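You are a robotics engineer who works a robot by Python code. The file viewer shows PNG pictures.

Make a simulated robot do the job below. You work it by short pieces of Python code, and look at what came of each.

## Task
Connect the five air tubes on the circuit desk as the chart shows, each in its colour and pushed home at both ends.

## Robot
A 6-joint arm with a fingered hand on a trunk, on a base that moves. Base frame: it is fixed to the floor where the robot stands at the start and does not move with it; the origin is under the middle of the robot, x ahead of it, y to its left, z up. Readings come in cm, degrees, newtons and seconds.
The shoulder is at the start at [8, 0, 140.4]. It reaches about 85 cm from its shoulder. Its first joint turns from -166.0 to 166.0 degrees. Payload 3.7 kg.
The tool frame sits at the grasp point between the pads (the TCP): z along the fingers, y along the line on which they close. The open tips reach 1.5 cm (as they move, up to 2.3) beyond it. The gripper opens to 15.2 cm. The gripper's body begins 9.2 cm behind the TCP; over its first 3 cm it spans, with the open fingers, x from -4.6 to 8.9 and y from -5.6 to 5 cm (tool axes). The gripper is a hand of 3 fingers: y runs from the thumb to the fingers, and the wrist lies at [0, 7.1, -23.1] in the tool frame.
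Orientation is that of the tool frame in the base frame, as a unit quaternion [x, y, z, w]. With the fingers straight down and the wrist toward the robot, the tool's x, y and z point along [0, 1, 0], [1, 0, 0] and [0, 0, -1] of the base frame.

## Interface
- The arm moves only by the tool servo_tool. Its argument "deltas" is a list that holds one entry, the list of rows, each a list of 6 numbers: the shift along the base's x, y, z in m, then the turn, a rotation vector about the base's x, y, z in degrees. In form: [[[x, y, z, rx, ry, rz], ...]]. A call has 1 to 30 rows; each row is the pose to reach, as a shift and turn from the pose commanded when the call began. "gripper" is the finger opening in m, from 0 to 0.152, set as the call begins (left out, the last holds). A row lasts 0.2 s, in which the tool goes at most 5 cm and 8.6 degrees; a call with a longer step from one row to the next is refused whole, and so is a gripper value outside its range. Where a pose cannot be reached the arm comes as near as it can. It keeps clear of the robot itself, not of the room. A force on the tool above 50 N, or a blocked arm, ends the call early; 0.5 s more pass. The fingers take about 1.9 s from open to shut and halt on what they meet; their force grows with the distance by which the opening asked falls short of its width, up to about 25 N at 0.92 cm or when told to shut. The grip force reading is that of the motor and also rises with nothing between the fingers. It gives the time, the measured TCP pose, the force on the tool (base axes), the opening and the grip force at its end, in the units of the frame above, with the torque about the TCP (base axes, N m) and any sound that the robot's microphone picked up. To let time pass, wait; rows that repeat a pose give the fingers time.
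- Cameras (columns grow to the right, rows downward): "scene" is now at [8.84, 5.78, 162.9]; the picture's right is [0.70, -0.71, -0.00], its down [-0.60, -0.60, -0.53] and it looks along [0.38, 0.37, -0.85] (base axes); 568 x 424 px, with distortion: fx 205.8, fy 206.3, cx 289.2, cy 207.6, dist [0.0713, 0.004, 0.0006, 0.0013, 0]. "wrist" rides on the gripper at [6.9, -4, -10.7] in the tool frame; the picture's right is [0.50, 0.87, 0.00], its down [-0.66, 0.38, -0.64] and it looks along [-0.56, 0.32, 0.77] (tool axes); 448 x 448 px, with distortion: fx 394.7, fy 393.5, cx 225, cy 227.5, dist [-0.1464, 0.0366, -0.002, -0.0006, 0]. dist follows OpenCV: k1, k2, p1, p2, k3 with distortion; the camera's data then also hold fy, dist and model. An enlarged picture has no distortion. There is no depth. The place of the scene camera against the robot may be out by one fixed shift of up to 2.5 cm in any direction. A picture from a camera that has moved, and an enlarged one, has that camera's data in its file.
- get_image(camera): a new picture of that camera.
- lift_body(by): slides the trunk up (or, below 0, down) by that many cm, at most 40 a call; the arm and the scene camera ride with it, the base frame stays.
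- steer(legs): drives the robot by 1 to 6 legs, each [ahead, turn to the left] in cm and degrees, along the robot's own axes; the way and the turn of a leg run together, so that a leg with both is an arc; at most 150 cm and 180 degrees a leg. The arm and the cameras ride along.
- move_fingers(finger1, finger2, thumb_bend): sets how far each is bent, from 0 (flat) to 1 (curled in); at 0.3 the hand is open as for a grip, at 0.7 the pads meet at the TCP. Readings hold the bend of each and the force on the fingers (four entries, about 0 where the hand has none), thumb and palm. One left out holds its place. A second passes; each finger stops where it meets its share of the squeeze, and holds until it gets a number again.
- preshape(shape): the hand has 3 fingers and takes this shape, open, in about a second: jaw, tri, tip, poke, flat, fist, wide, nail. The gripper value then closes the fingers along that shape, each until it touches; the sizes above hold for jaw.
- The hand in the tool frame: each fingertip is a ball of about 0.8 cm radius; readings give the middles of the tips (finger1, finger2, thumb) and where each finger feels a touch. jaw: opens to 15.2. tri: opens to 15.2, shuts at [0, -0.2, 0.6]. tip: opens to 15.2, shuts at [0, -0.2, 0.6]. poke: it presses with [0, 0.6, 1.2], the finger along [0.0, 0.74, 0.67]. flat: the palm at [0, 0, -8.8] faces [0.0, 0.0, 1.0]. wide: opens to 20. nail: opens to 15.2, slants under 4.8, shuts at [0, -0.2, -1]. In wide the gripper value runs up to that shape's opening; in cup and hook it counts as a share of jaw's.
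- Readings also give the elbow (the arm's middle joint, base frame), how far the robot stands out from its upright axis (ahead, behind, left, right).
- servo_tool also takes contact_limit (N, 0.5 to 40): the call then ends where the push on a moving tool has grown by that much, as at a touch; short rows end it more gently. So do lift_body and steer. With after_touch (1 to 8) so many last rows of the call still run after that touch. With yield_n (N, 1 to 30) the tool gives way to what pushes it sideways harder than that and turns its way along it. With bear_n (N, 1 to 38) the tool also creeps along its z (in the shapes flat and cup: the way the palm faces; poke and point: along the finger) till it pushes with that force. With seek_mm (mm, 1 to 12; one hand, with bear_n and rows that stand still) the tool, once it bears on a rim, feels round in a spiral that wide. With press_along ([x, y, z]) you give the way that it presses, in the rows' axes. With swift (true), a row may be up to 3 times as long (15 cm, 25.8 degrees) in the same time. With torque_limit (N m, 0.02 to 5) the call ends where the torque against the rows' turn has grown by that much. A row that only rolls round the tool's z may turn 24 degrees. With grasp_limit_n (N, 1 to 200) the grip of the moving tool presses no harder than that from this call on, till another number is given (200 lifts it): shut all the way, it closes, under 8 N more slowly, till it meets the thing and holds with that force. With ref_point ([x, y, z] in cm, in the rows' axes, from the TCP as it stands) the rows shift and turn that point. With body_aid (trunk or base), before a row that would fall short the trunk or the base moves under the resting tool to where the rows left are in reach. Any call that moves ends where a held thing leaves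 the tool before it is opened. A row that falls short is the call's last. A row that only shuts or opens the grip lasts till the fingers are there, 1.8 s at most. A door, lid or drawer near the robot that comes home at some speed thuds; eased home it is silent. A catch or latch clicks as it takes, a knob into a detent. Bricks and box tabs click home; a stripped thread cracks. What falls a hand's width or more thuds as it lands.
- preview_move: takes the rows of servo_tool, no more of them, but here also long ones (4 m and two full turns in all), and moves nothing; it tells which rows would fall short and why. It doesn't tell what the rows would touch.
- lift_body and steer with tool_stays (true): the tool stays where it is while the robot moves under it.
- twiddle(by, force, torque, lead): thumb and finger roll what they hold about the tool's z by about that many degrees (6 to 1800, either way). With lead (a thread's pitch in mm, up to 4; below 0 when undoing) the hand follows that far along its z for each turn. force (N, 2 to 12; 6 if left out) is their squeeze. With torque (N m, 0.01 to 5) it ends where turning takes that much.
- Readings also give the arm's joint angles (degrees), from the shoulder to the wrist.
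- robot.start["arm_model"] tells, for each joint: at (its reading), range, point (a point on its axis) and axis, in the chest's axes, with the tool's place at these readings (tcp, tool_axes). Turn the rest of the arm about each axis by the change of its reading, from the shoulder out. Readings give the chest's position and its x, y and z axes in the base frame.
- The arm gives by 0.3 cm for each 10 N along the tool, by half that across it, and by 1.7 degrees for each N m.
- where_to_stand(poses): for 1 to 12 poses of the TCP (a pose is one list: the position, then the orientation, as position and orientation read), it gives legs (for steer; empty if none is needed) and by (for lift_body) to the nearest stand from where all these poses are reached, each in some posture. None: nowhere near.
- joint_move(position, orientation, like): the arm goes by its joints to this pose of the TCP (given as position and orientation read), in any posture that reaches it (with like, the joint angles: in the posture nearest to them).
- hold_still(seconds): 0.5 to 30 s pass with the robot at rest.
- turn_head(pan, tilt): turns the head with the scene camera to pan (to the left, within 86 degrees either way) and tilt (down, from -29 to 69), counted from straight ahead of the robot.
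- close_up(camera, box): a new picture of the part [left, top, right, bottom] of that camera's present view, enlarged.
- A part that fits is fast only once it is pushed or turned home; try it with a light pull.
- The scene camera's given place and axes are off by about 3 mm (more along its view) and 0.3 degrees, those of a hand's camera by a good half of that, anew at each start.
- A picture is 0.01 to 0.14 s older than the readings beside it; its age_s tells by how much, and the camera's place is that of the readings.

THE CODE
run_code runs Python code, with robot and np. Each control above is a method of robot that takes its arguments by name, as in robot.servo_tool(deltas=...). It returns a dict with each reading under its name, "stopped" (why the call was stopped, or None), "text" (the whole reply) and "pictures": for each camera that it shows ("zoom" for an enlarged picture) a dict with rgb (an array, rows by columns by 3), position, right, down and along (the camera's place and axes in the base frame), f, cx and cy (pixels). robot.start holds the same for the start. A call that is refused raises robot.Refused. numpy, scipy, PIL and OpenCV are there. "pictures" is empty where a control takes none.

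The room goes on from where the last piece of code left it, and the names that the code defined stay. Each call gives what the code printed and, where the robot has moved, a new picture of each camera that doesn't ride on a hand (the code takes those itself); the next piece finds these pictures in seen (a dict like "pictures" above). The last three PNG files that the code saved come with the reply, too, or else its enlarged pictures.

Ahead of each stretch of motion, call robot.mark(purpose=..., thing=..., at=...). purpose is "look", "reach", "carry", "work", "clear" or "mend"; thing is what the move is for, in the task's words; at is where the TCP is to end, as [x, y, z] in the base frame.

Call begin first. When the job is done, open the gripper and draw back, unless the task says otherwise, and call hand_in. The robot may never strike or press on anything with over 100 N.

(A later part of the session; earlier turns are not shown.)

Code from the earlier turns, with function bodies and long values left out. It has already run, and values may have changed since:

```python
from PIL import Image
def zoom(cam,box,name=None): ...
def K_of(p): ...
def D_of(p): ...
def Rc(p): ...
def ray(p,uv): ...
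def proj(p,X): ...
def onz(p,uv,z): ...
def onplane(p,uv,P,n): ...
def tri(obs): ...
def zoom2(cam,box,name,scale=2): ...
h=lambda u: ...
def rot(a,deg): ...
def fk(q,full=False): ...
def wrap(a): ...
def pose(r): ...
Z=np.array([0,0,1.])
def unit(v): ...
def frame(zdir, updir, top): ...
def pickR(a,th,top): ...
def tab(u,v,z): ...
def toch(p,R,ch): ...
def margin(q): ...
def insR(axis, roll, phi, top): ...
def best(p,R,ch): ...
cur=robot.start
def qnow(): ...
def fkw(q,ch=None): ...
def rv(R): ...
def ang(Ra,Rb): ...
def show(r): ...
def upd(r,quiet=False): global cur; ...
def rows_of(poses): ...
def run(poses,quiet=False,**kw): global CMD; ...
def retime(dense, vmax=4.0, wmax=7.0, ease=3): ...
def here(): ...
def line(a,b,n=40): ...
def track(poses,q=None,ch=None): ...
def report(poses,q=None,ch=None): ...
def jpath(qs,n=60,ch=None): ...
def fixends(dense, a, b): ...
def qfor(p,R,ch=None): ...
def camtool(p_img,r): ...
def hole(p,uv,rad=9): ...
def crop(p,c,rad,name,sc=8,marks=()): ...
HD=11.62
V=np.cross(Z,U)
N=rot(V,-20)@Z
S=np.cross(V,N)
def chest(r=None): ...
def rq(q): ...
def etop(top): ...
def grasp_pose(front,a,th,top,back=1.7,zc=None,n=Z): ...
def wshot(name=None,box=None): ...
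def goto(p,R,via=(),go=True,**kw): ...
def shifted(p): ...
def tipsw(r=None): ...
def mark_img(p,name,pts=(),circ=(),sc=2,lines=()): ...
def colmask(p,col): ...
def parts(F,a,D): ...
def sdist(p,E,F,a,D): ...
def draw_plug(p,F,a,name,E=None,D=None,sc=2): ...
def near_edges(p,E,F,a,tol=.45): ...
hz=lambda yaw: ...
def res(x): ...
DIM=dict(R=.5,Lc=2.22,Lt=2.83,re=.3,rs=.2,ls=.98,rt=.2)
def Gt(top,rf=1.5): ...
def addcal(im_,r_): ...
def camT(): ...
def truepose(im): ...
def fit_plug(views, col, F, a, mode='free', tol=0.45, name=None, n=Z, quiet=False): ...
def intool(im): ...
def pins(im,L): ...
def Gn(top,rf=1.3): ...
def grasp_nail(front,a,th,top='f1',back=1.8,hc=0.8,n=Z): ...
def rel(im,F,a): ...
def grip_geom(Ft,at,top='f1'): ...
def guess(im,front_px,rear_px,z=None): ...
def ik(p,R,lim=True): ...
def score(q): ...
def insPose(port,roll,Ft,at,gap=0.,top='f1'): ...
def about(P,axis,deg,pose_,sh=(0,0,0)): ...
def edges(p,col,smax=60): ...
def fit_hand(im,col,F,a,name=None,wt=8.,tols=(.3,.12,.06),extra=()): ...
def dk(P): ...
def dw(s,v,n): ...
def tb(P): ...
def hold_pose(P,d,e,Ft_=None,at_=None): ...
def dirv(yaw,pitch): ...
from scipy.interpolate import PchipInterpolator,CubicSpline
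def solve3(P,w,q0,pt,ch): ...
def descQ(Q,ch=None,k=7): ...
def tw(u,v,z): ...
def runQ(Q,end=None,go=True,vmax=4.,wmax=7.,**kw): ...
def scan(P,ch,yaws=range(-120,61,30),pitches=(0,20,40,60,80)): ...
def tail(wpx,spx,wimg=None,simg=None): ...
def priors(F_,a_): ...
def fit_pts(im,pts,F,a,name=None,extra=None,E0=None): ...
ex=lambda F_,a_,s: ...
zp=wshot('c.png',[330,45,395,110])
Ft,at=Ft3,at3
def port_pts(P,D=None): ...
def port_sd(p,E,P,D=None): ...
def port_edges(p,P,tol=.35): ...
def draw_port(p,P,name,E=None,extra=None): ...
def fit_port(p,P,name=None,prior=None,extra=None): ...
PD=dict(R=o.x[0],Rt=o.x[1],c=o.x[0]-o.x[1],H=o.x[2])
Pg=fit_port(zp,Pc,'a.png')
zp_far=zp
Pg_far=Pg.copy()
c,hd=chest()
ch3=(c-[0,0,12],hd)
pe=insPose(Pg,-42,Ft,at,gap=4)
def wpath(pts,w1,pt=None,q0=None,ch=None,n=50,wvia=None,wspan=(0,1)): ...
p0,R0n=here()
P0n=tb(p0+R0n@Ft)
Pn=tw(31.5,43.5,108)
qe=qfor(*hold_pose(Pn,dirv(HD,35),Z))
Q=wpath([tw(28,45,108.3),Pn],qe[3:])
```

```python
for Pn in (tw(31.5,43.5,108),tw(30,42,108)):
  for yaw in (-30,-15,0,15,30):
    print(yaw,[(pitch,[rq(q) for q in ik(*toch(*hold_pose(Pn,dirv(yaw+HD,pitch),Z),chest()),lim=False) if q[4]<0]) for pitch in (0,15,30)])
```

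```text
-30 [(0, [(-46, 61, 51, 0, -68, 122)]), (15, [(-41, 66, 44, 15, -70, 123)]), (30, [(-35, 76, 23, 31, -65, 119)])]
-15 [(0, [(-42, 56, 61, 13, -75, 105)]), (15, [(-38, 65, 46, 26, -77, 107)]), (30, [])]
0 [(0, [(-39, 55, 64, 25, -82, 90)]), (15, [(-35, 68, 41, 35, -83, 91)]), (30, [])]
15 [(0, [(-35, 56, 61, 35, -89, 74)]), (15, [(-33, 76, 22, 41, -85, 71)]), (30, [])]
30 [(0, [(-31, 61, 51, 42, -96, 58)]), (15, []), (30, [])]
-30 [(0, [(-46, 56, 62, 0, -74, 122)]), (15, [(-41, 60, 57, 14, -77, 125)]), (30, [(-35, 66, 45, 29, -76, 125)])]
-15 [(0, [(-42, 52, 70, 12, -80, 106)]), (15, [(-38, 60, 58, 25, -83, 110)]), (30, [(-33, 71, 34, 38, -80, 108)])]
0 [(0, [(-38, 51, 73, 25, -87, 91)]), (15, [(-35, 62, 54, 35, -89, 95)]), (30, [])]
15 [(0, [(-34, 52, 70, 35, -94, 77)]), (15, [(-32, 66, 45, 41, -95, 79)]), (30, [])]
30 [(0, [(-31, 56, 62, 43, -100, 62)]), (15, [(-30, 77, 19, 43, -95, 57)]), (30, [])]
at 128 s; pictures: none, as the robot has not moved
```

```python
pe=insPose(Pg,-42,Ft,at,gap=3.5);qe=qfor(*pe);print(qe)
Q=wpath([Pg+10*N+1.5*V+1.0*S,Pg+3.5*N],qe[3:],wspan=(0,.85));descQ(Q,k=4)
robot.mark(purpose='carry',thing='blue air tube to GREEN BUTTON IN',at=pe[0].tolist())
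r=runQ(Q,end=pe,vmax=2.2,wmax=4.)
w_=wshot('b.png');z_=wshot('a.png',[150,110,330,290]);zs=zoom2('scene',[170,150,300,255],'c.png')
```

```text
[-27.619  31.63   68.278  74.422 -64.445 126.092]
(-35, 51, 69, 48, -66, 142) plug [ 23.1  48.1 109.1] g(fwd,lat,up) [ 0.81  0.26 -0.53] wrist [ 21.  30. 126.] elbow [  2.  15. 116.]
(-34, 34, 89, 58, -65, 136) plug [ 17.   45.2 105.5] g(fwd,lat,up) [ 0.79  0.4  -0.47] wrist [ 16.  25. 120.] elbow [ -3.  11. 108.]
(-31, 28, 85, 70, -65, 129) plug [ 14.9  43.3 101.1] g(fwd,lat,up) [ 0.85  0.39 -0.35] wrist [ 17.  22. 114.] elbow [ -5.   9. 106.]
(-28, 32, 68, 74, -64, 126) plug [16.2 42.  95.3] g(fwd,lat,up) [ 0.94  0.23 -0.25] wrist [ 20.  22. 109.] elbow [ -3.   8. 107.]
13 rows; qmin [-35.  28.  68.  48. -66. 126.] qmax [-28.  50.  90.  74. -64. 142.] end [-28.  32.  68.  74. -64. 126.] maxstep 5.2
t 131.2 stop None p [42.28, 97.11, 96.17] F [-0.6, 0.2, 0.1] M [0.03, 0.01, -0.02] gap 0.54 grip 9.9 q [-27.6, 31.7, 0.0, 67.9, 75.0, -64.4, 125.1]
   tips [[0.42, 0.3, -1.21], [-1.08, 0.61, -1.08], [-0.01, -1.04, -1.06]] ff [0.1, 8.7, 0.0, 0.0, 11.7, 0.0] bend [0.77, 0.73, 0.93] chest [7.25, 44.6, 134.73]
   >> touch: [-, [-0.9, 0.08, -0.5], [-0.21, -0.66, -0.61]]
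   >> joints allow a turn about the tool's z of: [30.0, -60.0]
at 131 s; pictures: scene, b.png, a.png, c.png
```

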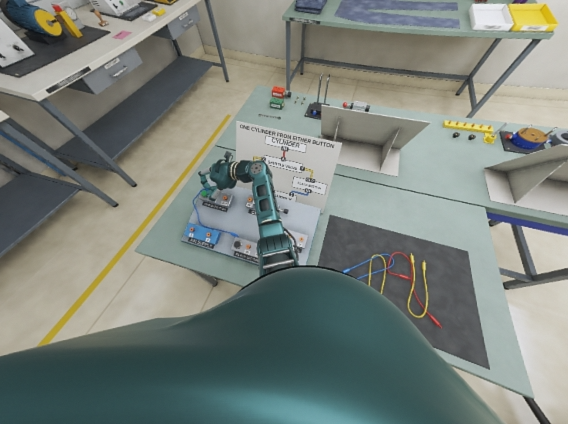

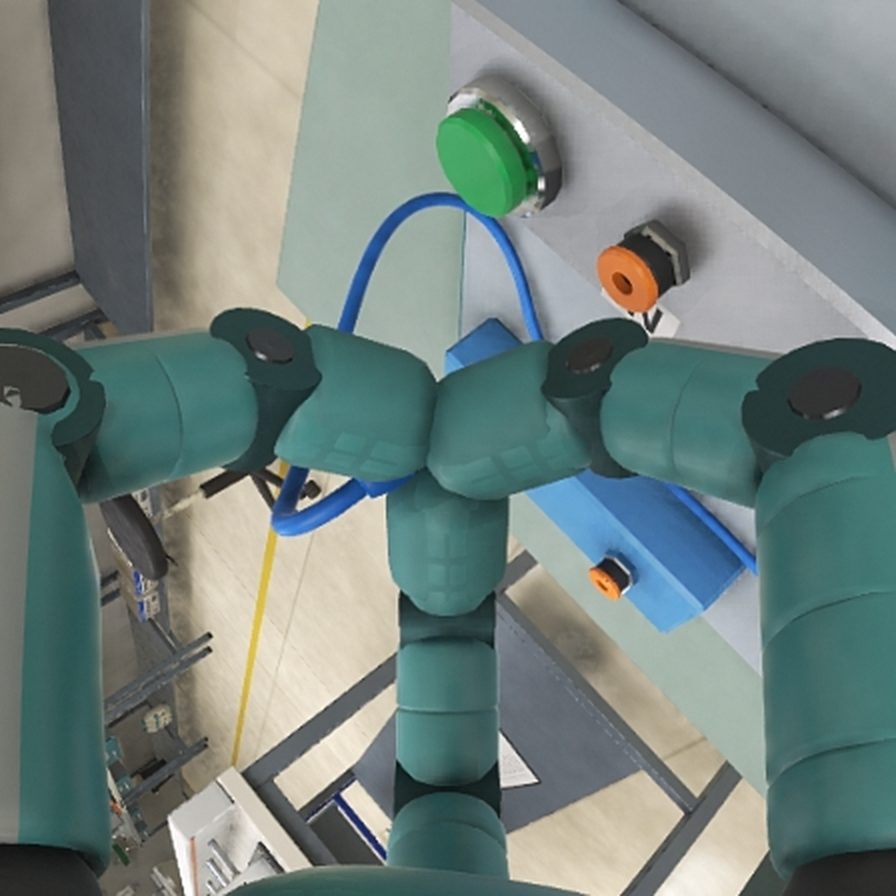

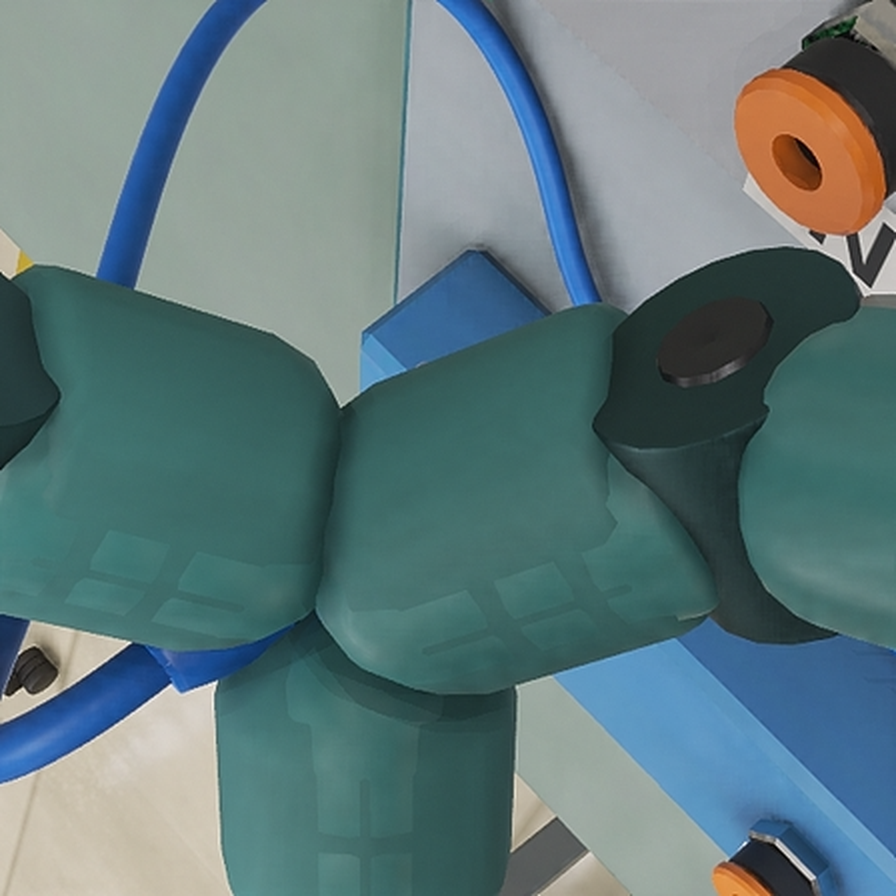

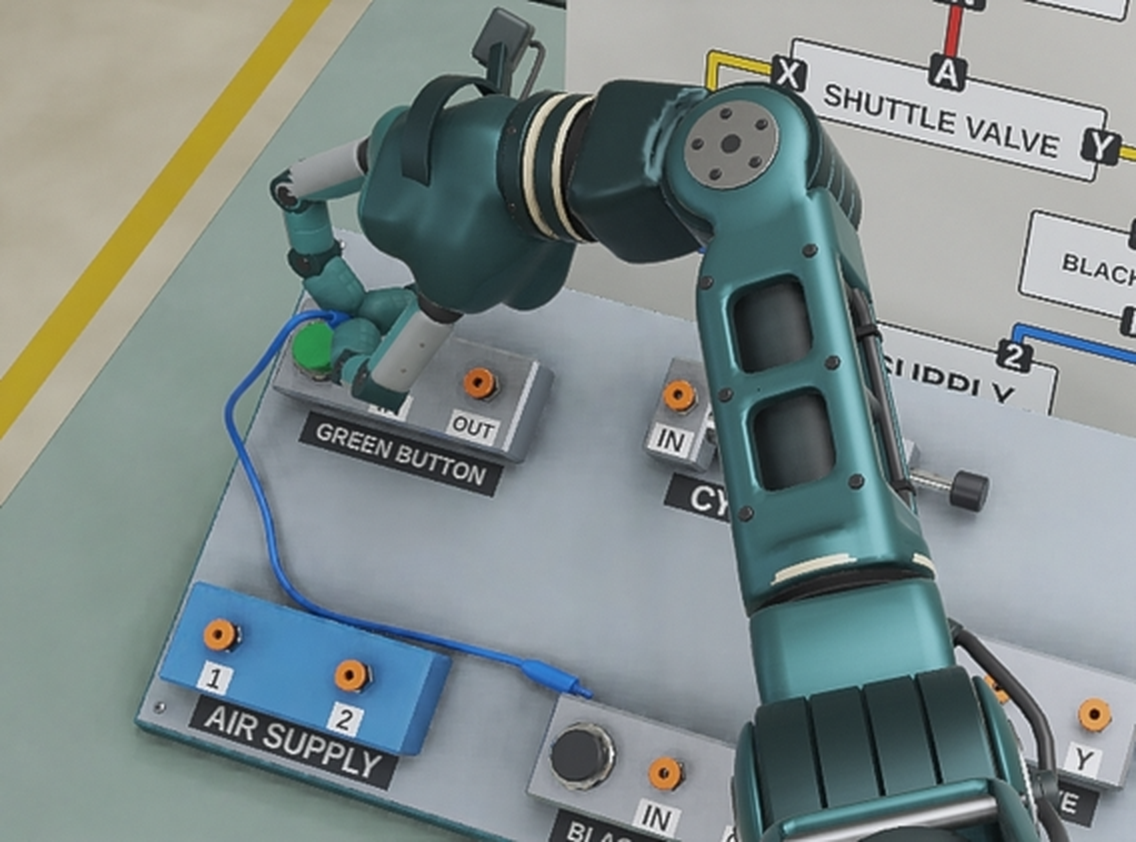

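```python
z_=wshot('a.png',[150,150,290,290]);zr=wshot('b.png',[165,222,225,262]);zs2=zoom2('scene',[192,175,228,203],'c.png')
```

```text
at 131 s; pictures: a.png, b.png, c.png
```

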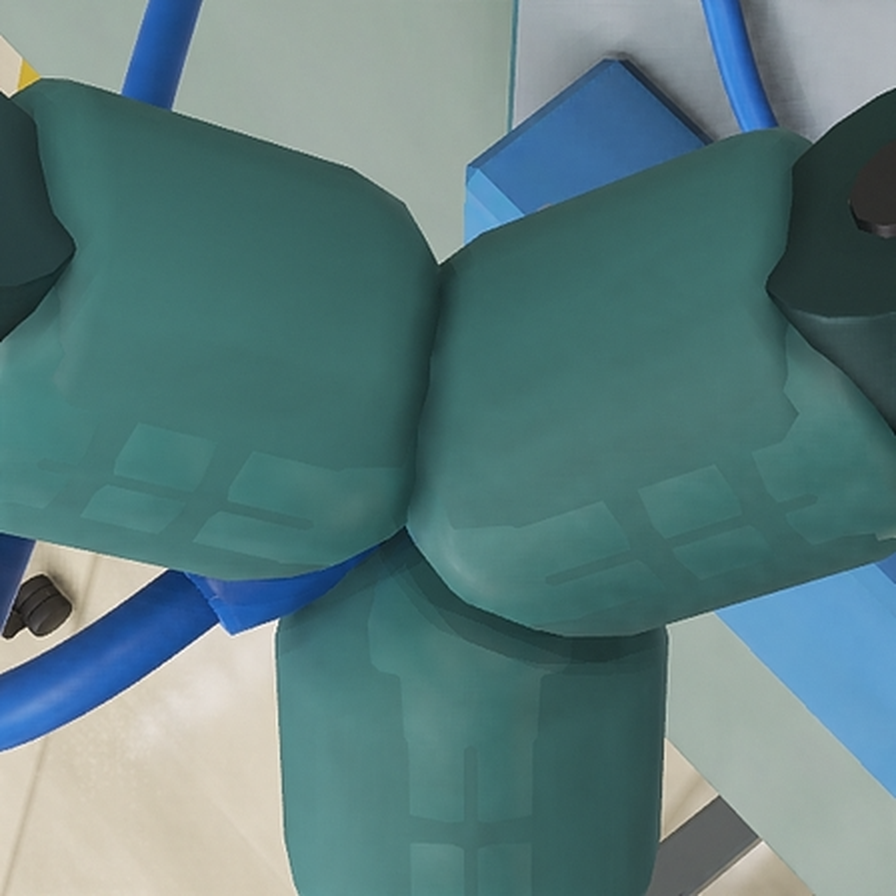

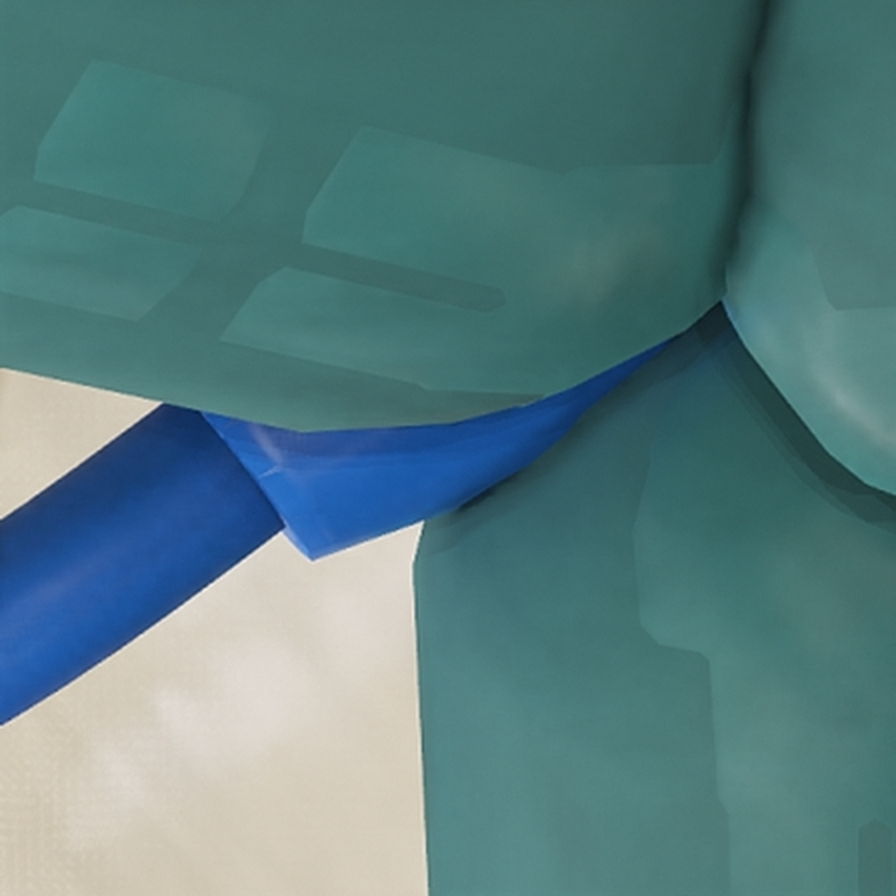

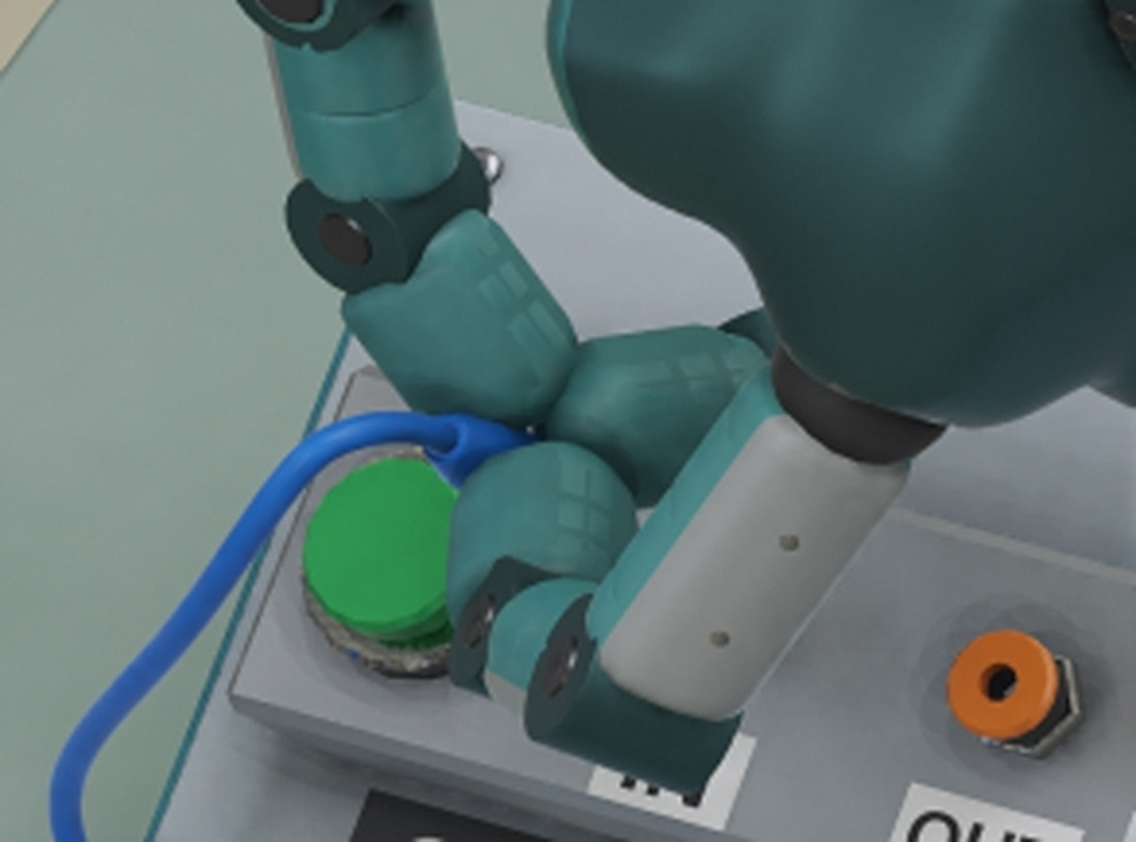

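```python
zrt=intool(zr);Er=np.array([h(u) for u in [(313,559),(340,550),(380,536),(418,523),(298,543),(288,531)]],float)
Erim=np.array([h(u) for u in [(203,411),(235,453),(262,490),(285,527)]],float)
piv=Ft-1.8*at
def rim_d(F_,a_):
    e1=unit(np.cross(a_,[.3,.5,.81]));e2=np.cross(a_,e1);th=np.linspace(0,2*np.pi,360)
    uv=proj(zrt,F_-DIM['Lt']*a_+DIM['re']*(np.outer(np.cos(th),e1)+np.outer(np.sin(th),e2)))
    return [np.min(np.linalg.norm(uv-x,axis=1)) for x in Erim]
ex=lambda F_,a_,s:np.r_[sdist(zrt,Er,F_,a_,DIM)/1.5,np.array(rim_d(F_,a_))/3,(F_-1.8*a_-piv)/.03,s]
Ft4,at4=fit_pts(z_,[(540,208),(550,206),(233,635),(255,627),(274,620)],Ft,at,'a.png',extra=ex)
draw_plug(zrt,Ft4,at4,'b.png')
zp=wshot(None,[275,100,350,175]);Pg2=fit_port(zp,Pg,'c.png')
hc=lambda im,P:proj(im,P)[0]
print(tri([(zp_far,hc(zp_far,Pg_far)),(zp,hc(zp,Pg2))]),np.linalg.norm(Pg2-zp['position']))
```

```text
rms 0.72 rest [-0.4  0.9 -0.1  0.1  0.2  0.3 -0.1 -0.   0.1  0.1  0.2  0.1  0.1 -0.2  0.3  0.   0. ] sd [0.008 0.027 0.012 0.04  0.018] tip [1.344 0.945 0.814]
plug in tool [0.609 0.476 0.367] [0.75  0.478 0.457] phi 62.8 lat 0.11 yaw 2.3
   f1 (fwd,lat,up) [-0.946  0.078  1.285]
   f2 (fwd,lat,up) [-1.863  1.081  0.568]
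   th (fwd,lat,up) [-1.841 -0.877  0.747]
   touch f2 [-1.717  0.484  0.046]
   touch th [-1.603 -0.488  0.323]
port [43.513 97.367 91.934] moved [-0.094 -0.049 -0.099] n 511 rms 0.73 sd 0.022
(array([43.594, 97.385, 92.025]), [0.03510368131458983, 0.03510368131459313]) 15.471998175765357
at 131 s; pictures: a.png, b.png, c.png
```

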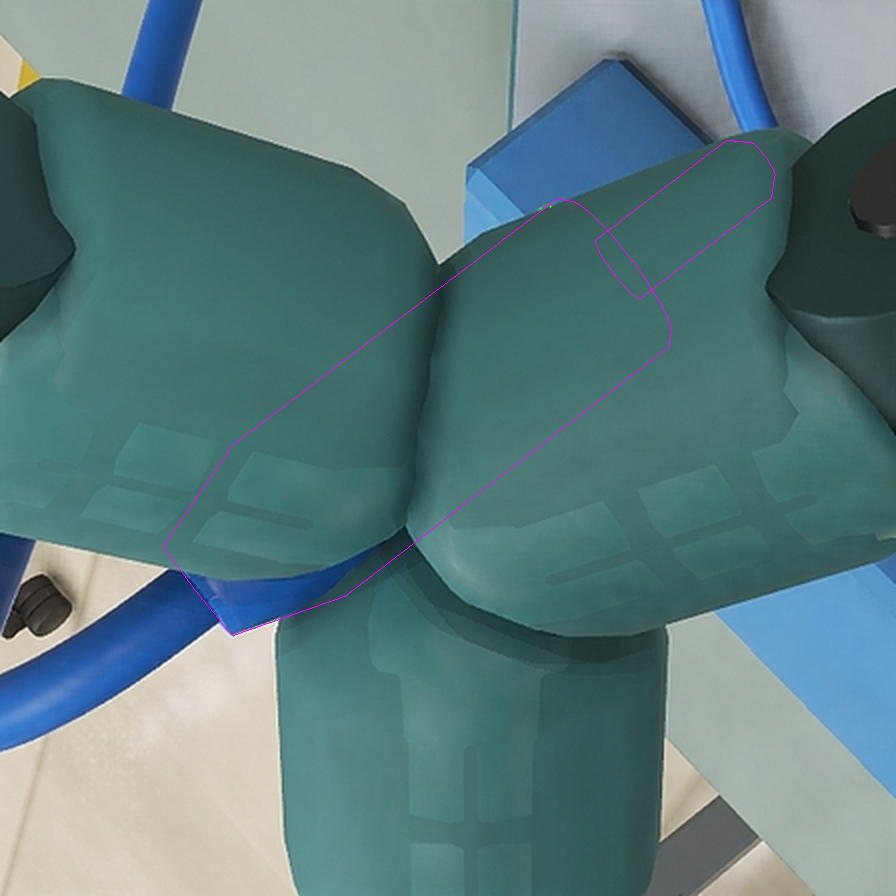

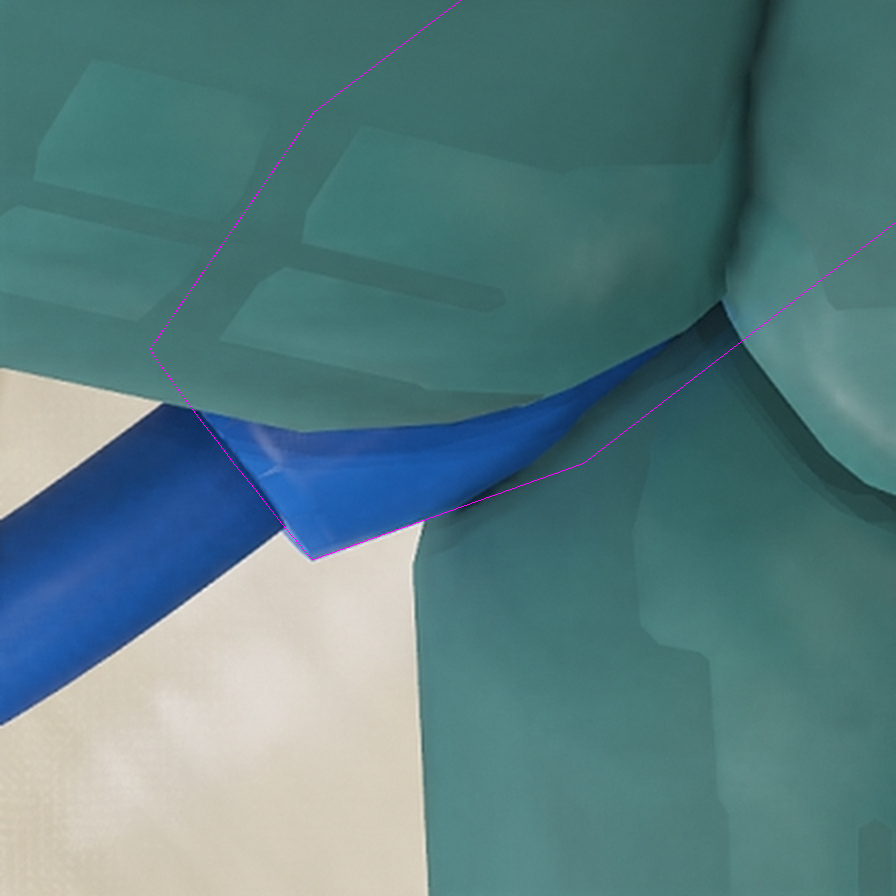

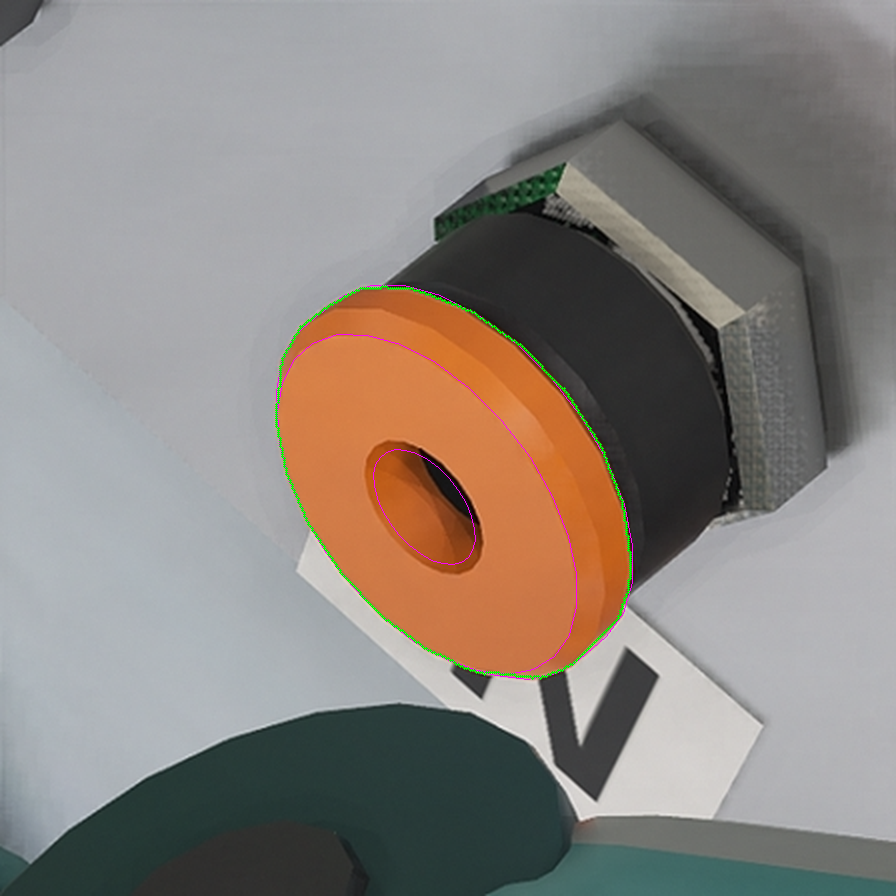

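```python
PD={k:v*.99 for k,v in PD.items()}
Ft,at=Ft4,at4
Pg=fit_port(zp,Pg2)
CMD=truepose(zp);p0,R0n=CMD
tipw=p0+R0n@(Ft+at*DIM['ls']);print('tip rel port',(tipw-Pg)@np.array([S,V,N]).T,'axis',(R0n@at)@np.array([S,V,N]).T)
tgt=p0+(Pg+.35*N-tipw)
robot.mark(purpose='carry',thing='blue air tube to GREEN BUTTON IN',at=tgt.tolist())
r=run(retime(line((p0,R0n),(tgt,R0n)),vmax=.8,ease=2))
z_=wshot('a.png',[200,110,320,230]);w_=wshot('b.png')
tp=truepose(z_);Pq=fit_port(z_,tp[0]+tp[1]@(R0n.T@(Pg-tgt)),'c.png',prior=.1,extra=(tp[0]+tp[1]@Ft,tp[1]@at))
print('tip rel port',(tp[0]+tp[1]@(Ft+at*DIM['ls'])-Pq)@np.array([S,V,N]).T)
```

```text
port [43.608 97.345 92.054] moved [ 0.095 -0.022  0.12 ] n 511 rms 0.73 sd 0.022
tip rel port [ 0.506 -0.138  2.439] axis [ 0.159 -0.079 -0.984]
t 132.7 stop None p [42.58, 97.34, 94.09] F [0.5, 0.1, 0.1] M [-0.02, 0.0, -0.01] gap 0.55 grip 9.6 q [-27.7, 32.3, 0.0, 62.2, 77.5, -63.1, 119.5]
   tips [[0.42, 0.3, -1.21], [-1.08, 0.61, -1.08], [-0.01, -1.04, -1.06]] ff [0.0, 8.7, 0.1, 0.0, 11.7, 0.1] bend [0.77, 0.73, 0.93] chest [7.24, 44.6, 134.73]
   >> touch: [-, [-0.92, 0.12, -0.51], [-0.25, -0.57, -0.62]]
   >> joints allow a turn about the tool's z of: [30.0, -50.0]
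port [43.692 97.325 92.266] moved [ 0.165 -0.045  0.118] n 168 rms 0.58 sd 0.075
tip rel port [-0.184  0.077  0.291]
at 133 s; pictures: scene, a.png, b.png, c.png
```

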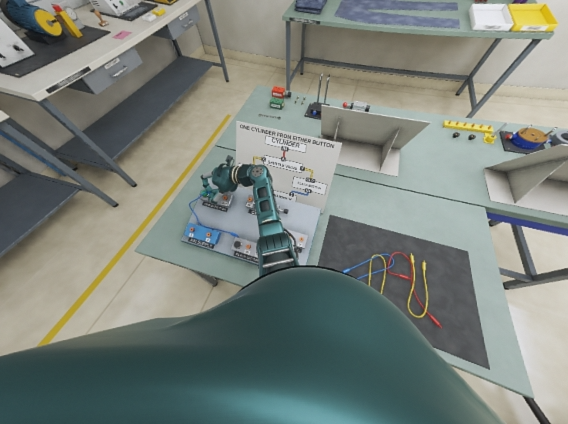

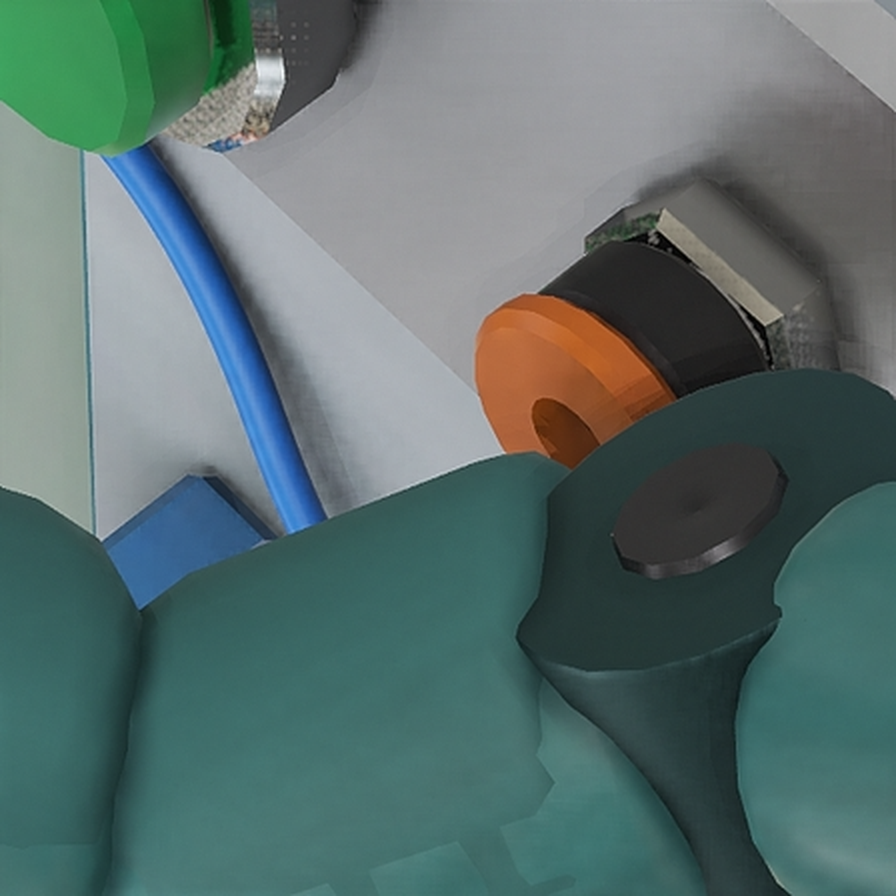

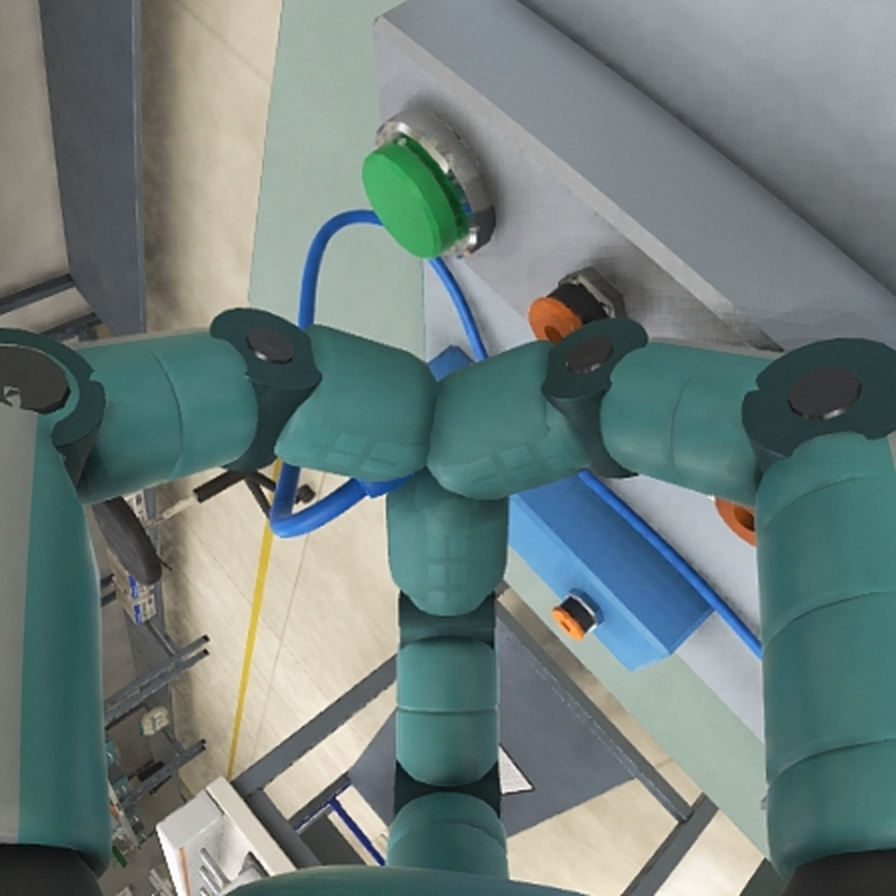

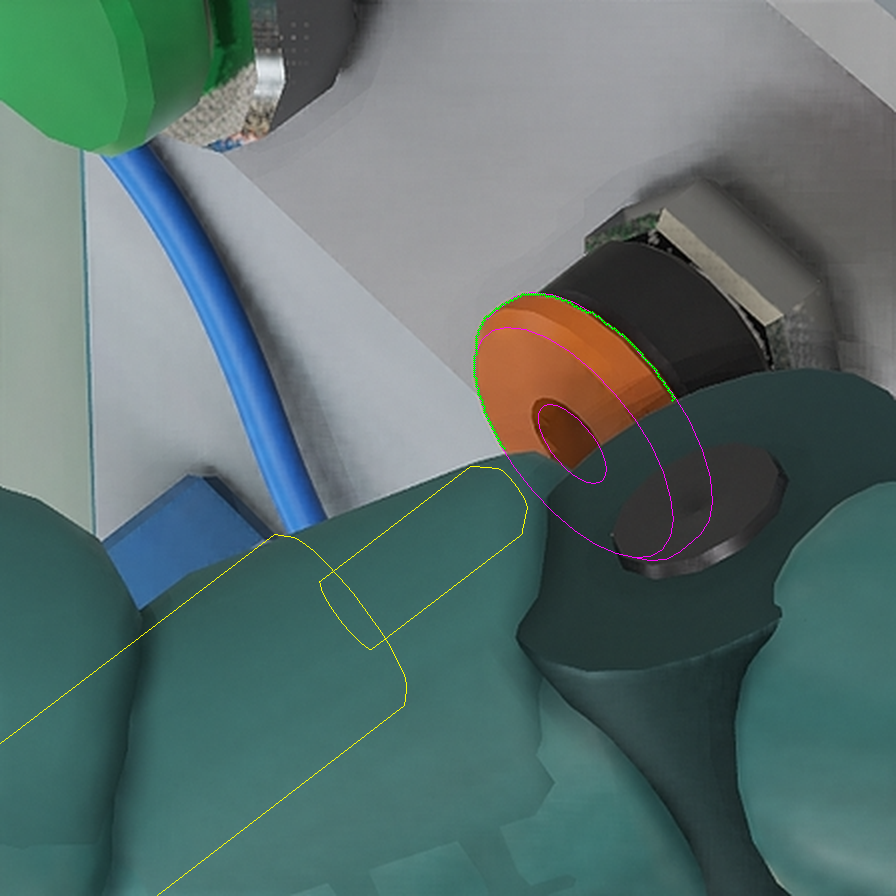

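```python
p0,R0n=here();base=p0+.05*S-.02*V
robot.mark(purpose='work',thing='blue plug into GREEN BUTTON IN',at=(base-1.35*N).tolist())
r=run([(base-d*N,R0n) for d in np.r_[.1,.2,np.arange(.27,.8,.065)]],contact_limit=2.2)
def portcheck(P,name='c.png',box=(190,120,310,240)):
    z=wshot(None,list(box));tp=truepose(z);Pq=fit_port(z,P,name,prior=.03,extra=(tp[0]+tp[1]@Ft,tp[1]@at))
    print('tip rel port',(tp[0]+tp[1]@(Ft+at*DIM['ls'])-Pq)@np.array([S,V,N]).T);return Pq
Pq=portcheck(Pg);z_=wshot('a.png',[150,150,290,290])
```

```text
t 135.5 stop stopped in row 11: the force on the tool changed by as much as was asked; the commanded pose now lies on the row's line, as far along as the tool got p [42.8, 97.4, 93.53] F [-0.1, -0.2, 0.4] M [-0.02, -0.01, -0.05] gap 0.54 grip 13.4 q [-27.5, 32.9, 0.0, 59.8, 78.3, -62.9, 117.6]
   tips [[0.44, 0.3, -1.3], [-1.07, 0.54, -1.02], [-0.01, -1.04, -1.06]] ff [0.1, 11.2, 0.0, 0.1, 15.8, 0.1] bend [0.77, 0.73, 0.93] chest [7.25, 44.59, 134.72]
   >> touch: [-, [-0.87, 0.11, -0.41], [-0.25, -0.66, -0.51]]
   >> joints allow a turn about the tool's z of: [30.0, -40.0]
   >> stopped in row 11: the force on the tool changed by as much as was asked; the commanded pose now lies on the row's line, as far along as the tool got
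port [43.617 97.294 92.062] moved [ 0.009 -0.051  0.008] n 131 rms 0.71 sd 0.031
tip rel port [ 0.     0.006 -0.275]
at 136 s; pictures: scene, c.png, a.png
```

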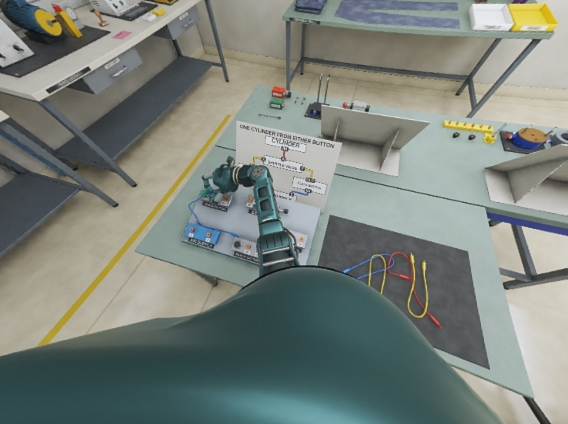

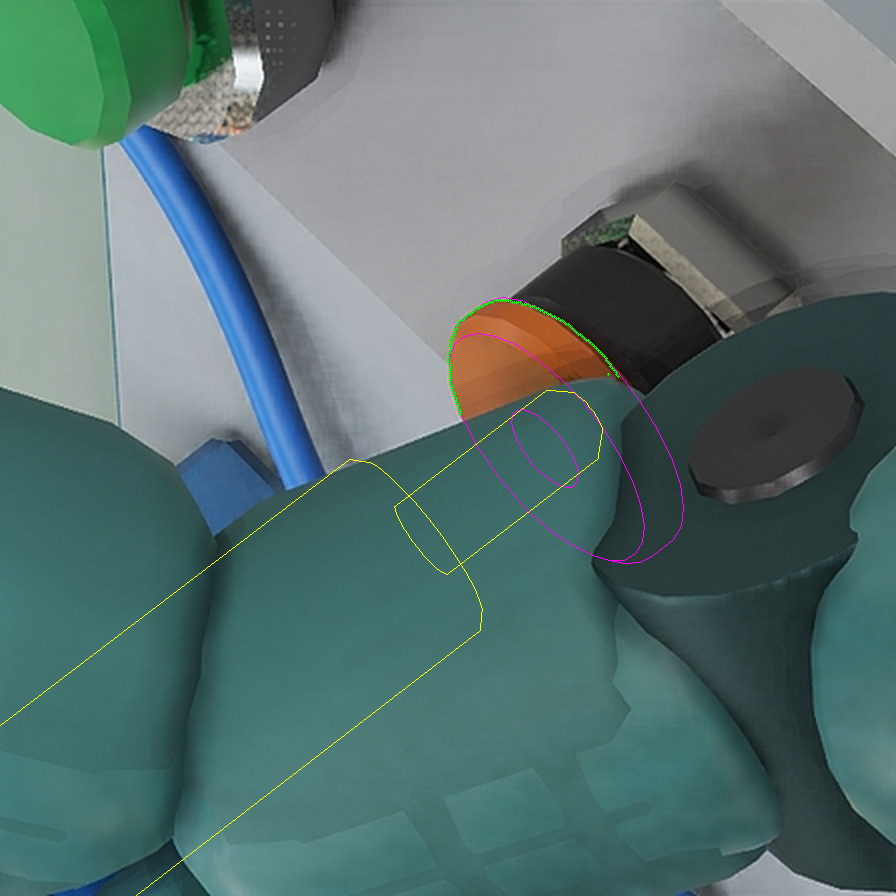

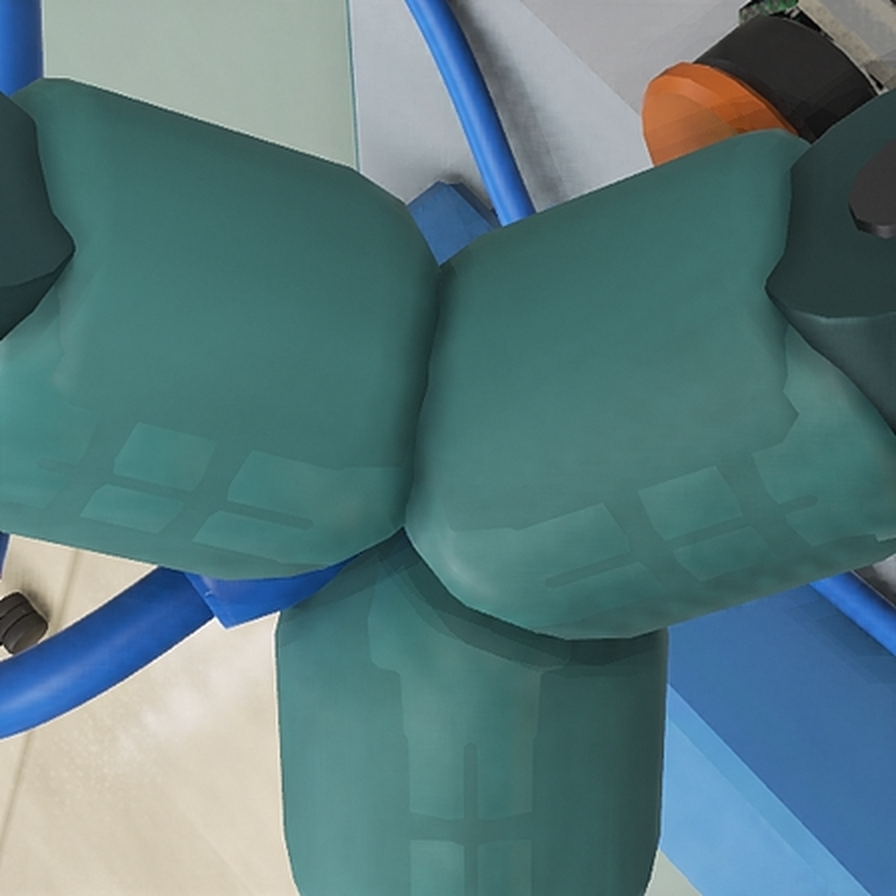

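```python
import inspect
w=wshot('a.png'); z=wshot('b.png',[150,150,290,290])
s=robot.get_image(camera='scene')['pictures']['scene']
Image.fromarray(s['rgb']).resize((1136,848),Image.LANCZOS).save('c.png')
show(cur); print(cur['text'])
print(proj(shifted(s),Pg))
```

```text
t 135.5 stop stopped in row 11: the force on the tool changed by as much as was asked; the commanded pose now lies on the row's line, as far along as the tool got p [42.8, 97.4, 93.53] F [-0.1, -0.2, 0.4] M [-0.02, -0.01, -0.05] gap 0.54 grip 13.4 q [-27.5, 32.9, 0.0, 59.8, 78.3, -62.9, 117.6]
   tips [[0.44, 0.3, -1.3], [-1.07, 0.54, -1.02], [-0.01, -1.04, -1.06]] ff [0.1, 11.2, 0.0, 0.1, 15.8, 0.1] bend [0.77, 0.73, 0.93] chest [7.25, 44.59, 134.72]
   >> touch: [-, [-0.87, 0.11, -0.41], [-0.25, -0.66, -0.51]]
   >> joints allow a turn about the tool's z of: [30.0, -40.0]
   >> stopped in row 11: the force on the tool changed by as much as was asked; the commanded pose now lies on the row's line, as far along as the tool got
time: 135.5
position: [42.8, 97.4, 93.53]
orientation: [0.927, 0.027, -0.189, -0.324]
wrist_force: [-0.1, -0.2, 0.4]
moment: [-0.02, -0.01, -0.05]
finger_gap: 0.54
grasp_force: 13.4
shape: nail
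bend: [0.77, 0.73, 0.93]
finger forces: [0.1, 11.2, 0.0, 0.1, 15.8, 0.1]
fingertips: [[0.44, 0.3, -1.3], [-1.07, 0.54, -1.02], [-0.01, -1.04, -1.06]]
touch: [-, [-0.87, 0.11, -0.41], [-0.25, -0.66, -0.51]]
joint angles: [-27.5, 32.9, 0.0, 59.8, 78.3, -62.9, 117.6]
elbow: [31.06, 60.78, 108.08]
joints allow a turn about the tool's z of: [30.0, -40.0]
trunk travel left (down, up): [-70.8, 13.2]
robot x, y, heading: [7.28, 44.43, 13.9]
stands out: [60.3, 26.8, 45.4, 30.4]
chest position: [7.25, 44.59, 134.72]
chest axes: [[0.9698, 0.244, 0.0], [-0.244, 0.9698, 0.0], [0.0, 0.0, 1.0]]
head pan, tilt: [15.1, 58.0]
stopped in row 11: the force on the tool changed by as much as was asked; the commanded pose now lies on the row's line, as far along as the tool got
[[213.94  194.627]]
at 136 s; pictures: a.png, b.png, c.png
```

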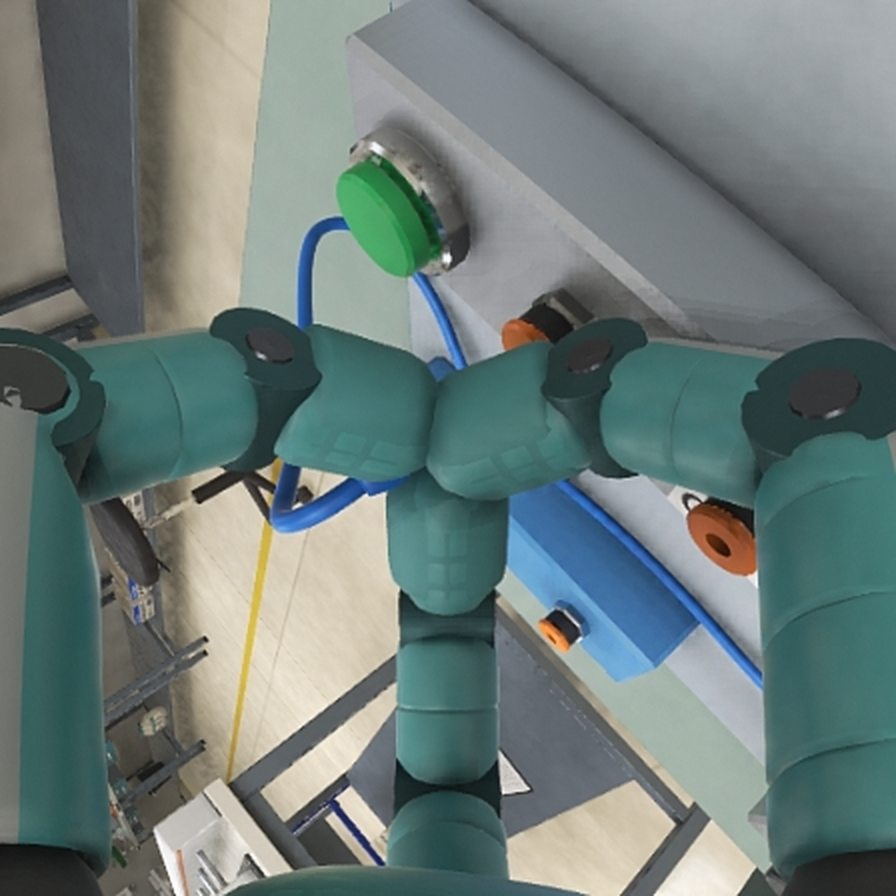

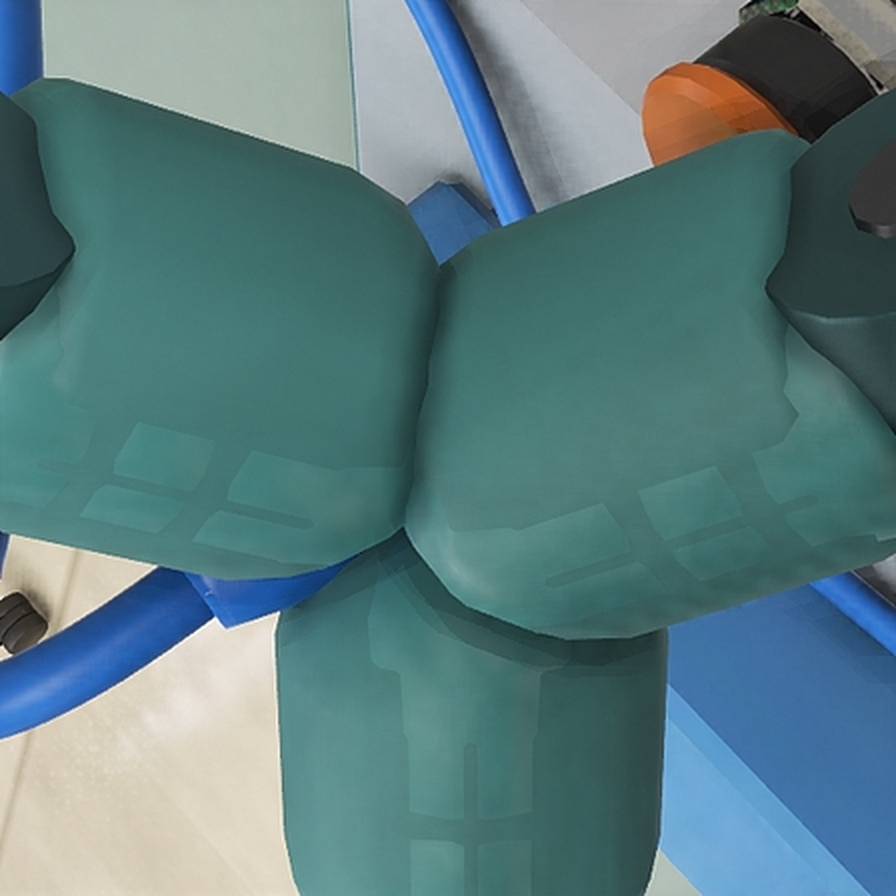

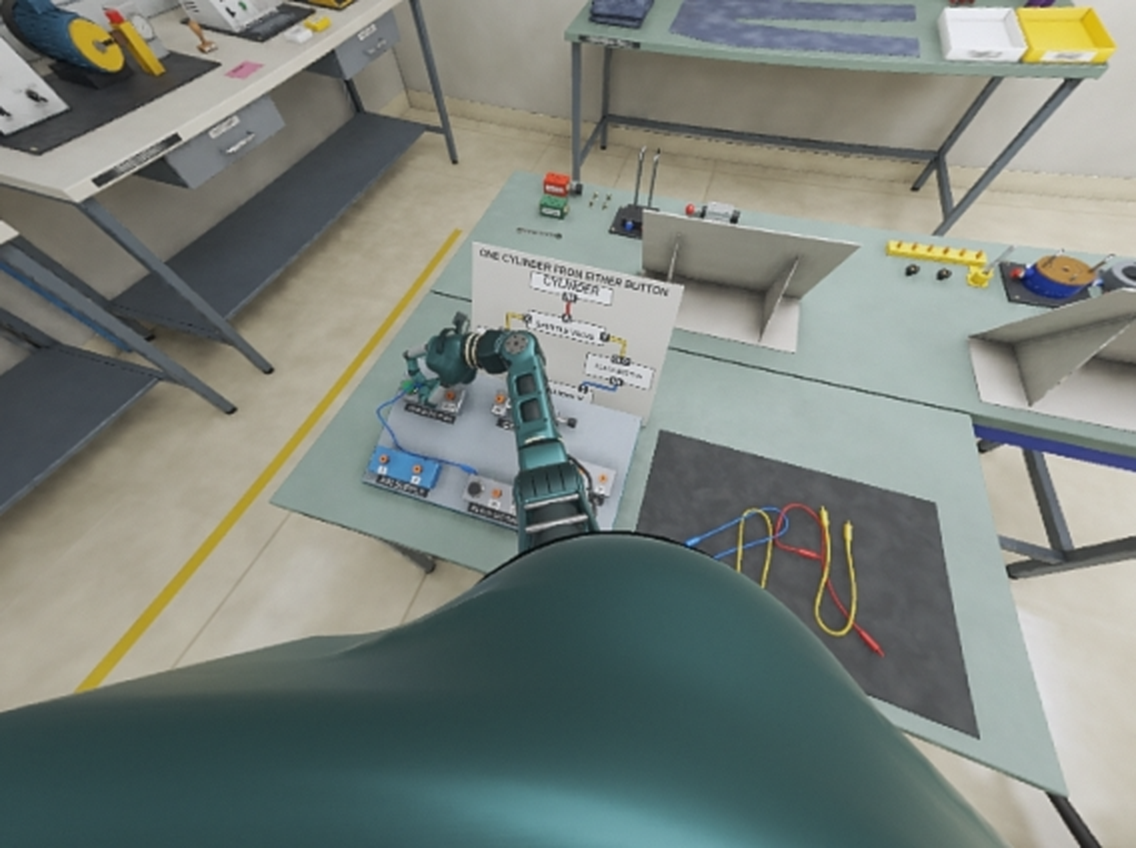

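```python
zs=zoom2('scene',[194,175,234,215],'a.png')
zs2=zoom2('scene',[174,155,264,245],'b.png')
tp=truepose(z);print(tp[0], tp[1])
print('tip', tp[0]+tp[1]@(Ft+at*DIM['ls'])-Pg, (tp[0]+tp[1]@(Ft+at*DIM['ls'])-Pg)@np.array([S,V,N]).T)
print(DIM)
print(zs['rgb'].shape)
```

```text
[42.833 97.355 93.414] [[ 0.927 -0.075 -0.368]
 [ 0.17  -0.789  0.59 ]
 [-0.335 -0.609 -0.719]]
tip [ 0.1   -0.026 -0.25 ] [ 0.002 -0.046 -0.267]
{'R': 0.5, 'Lc': 2.22, 'Lt': 2.83, 're': 0.3, 'rs': 0.2, 'ls': 0.98, 'rt': 0.2}
(421, 568, 3)
at 136 s; pictures: a.png, b.png
```

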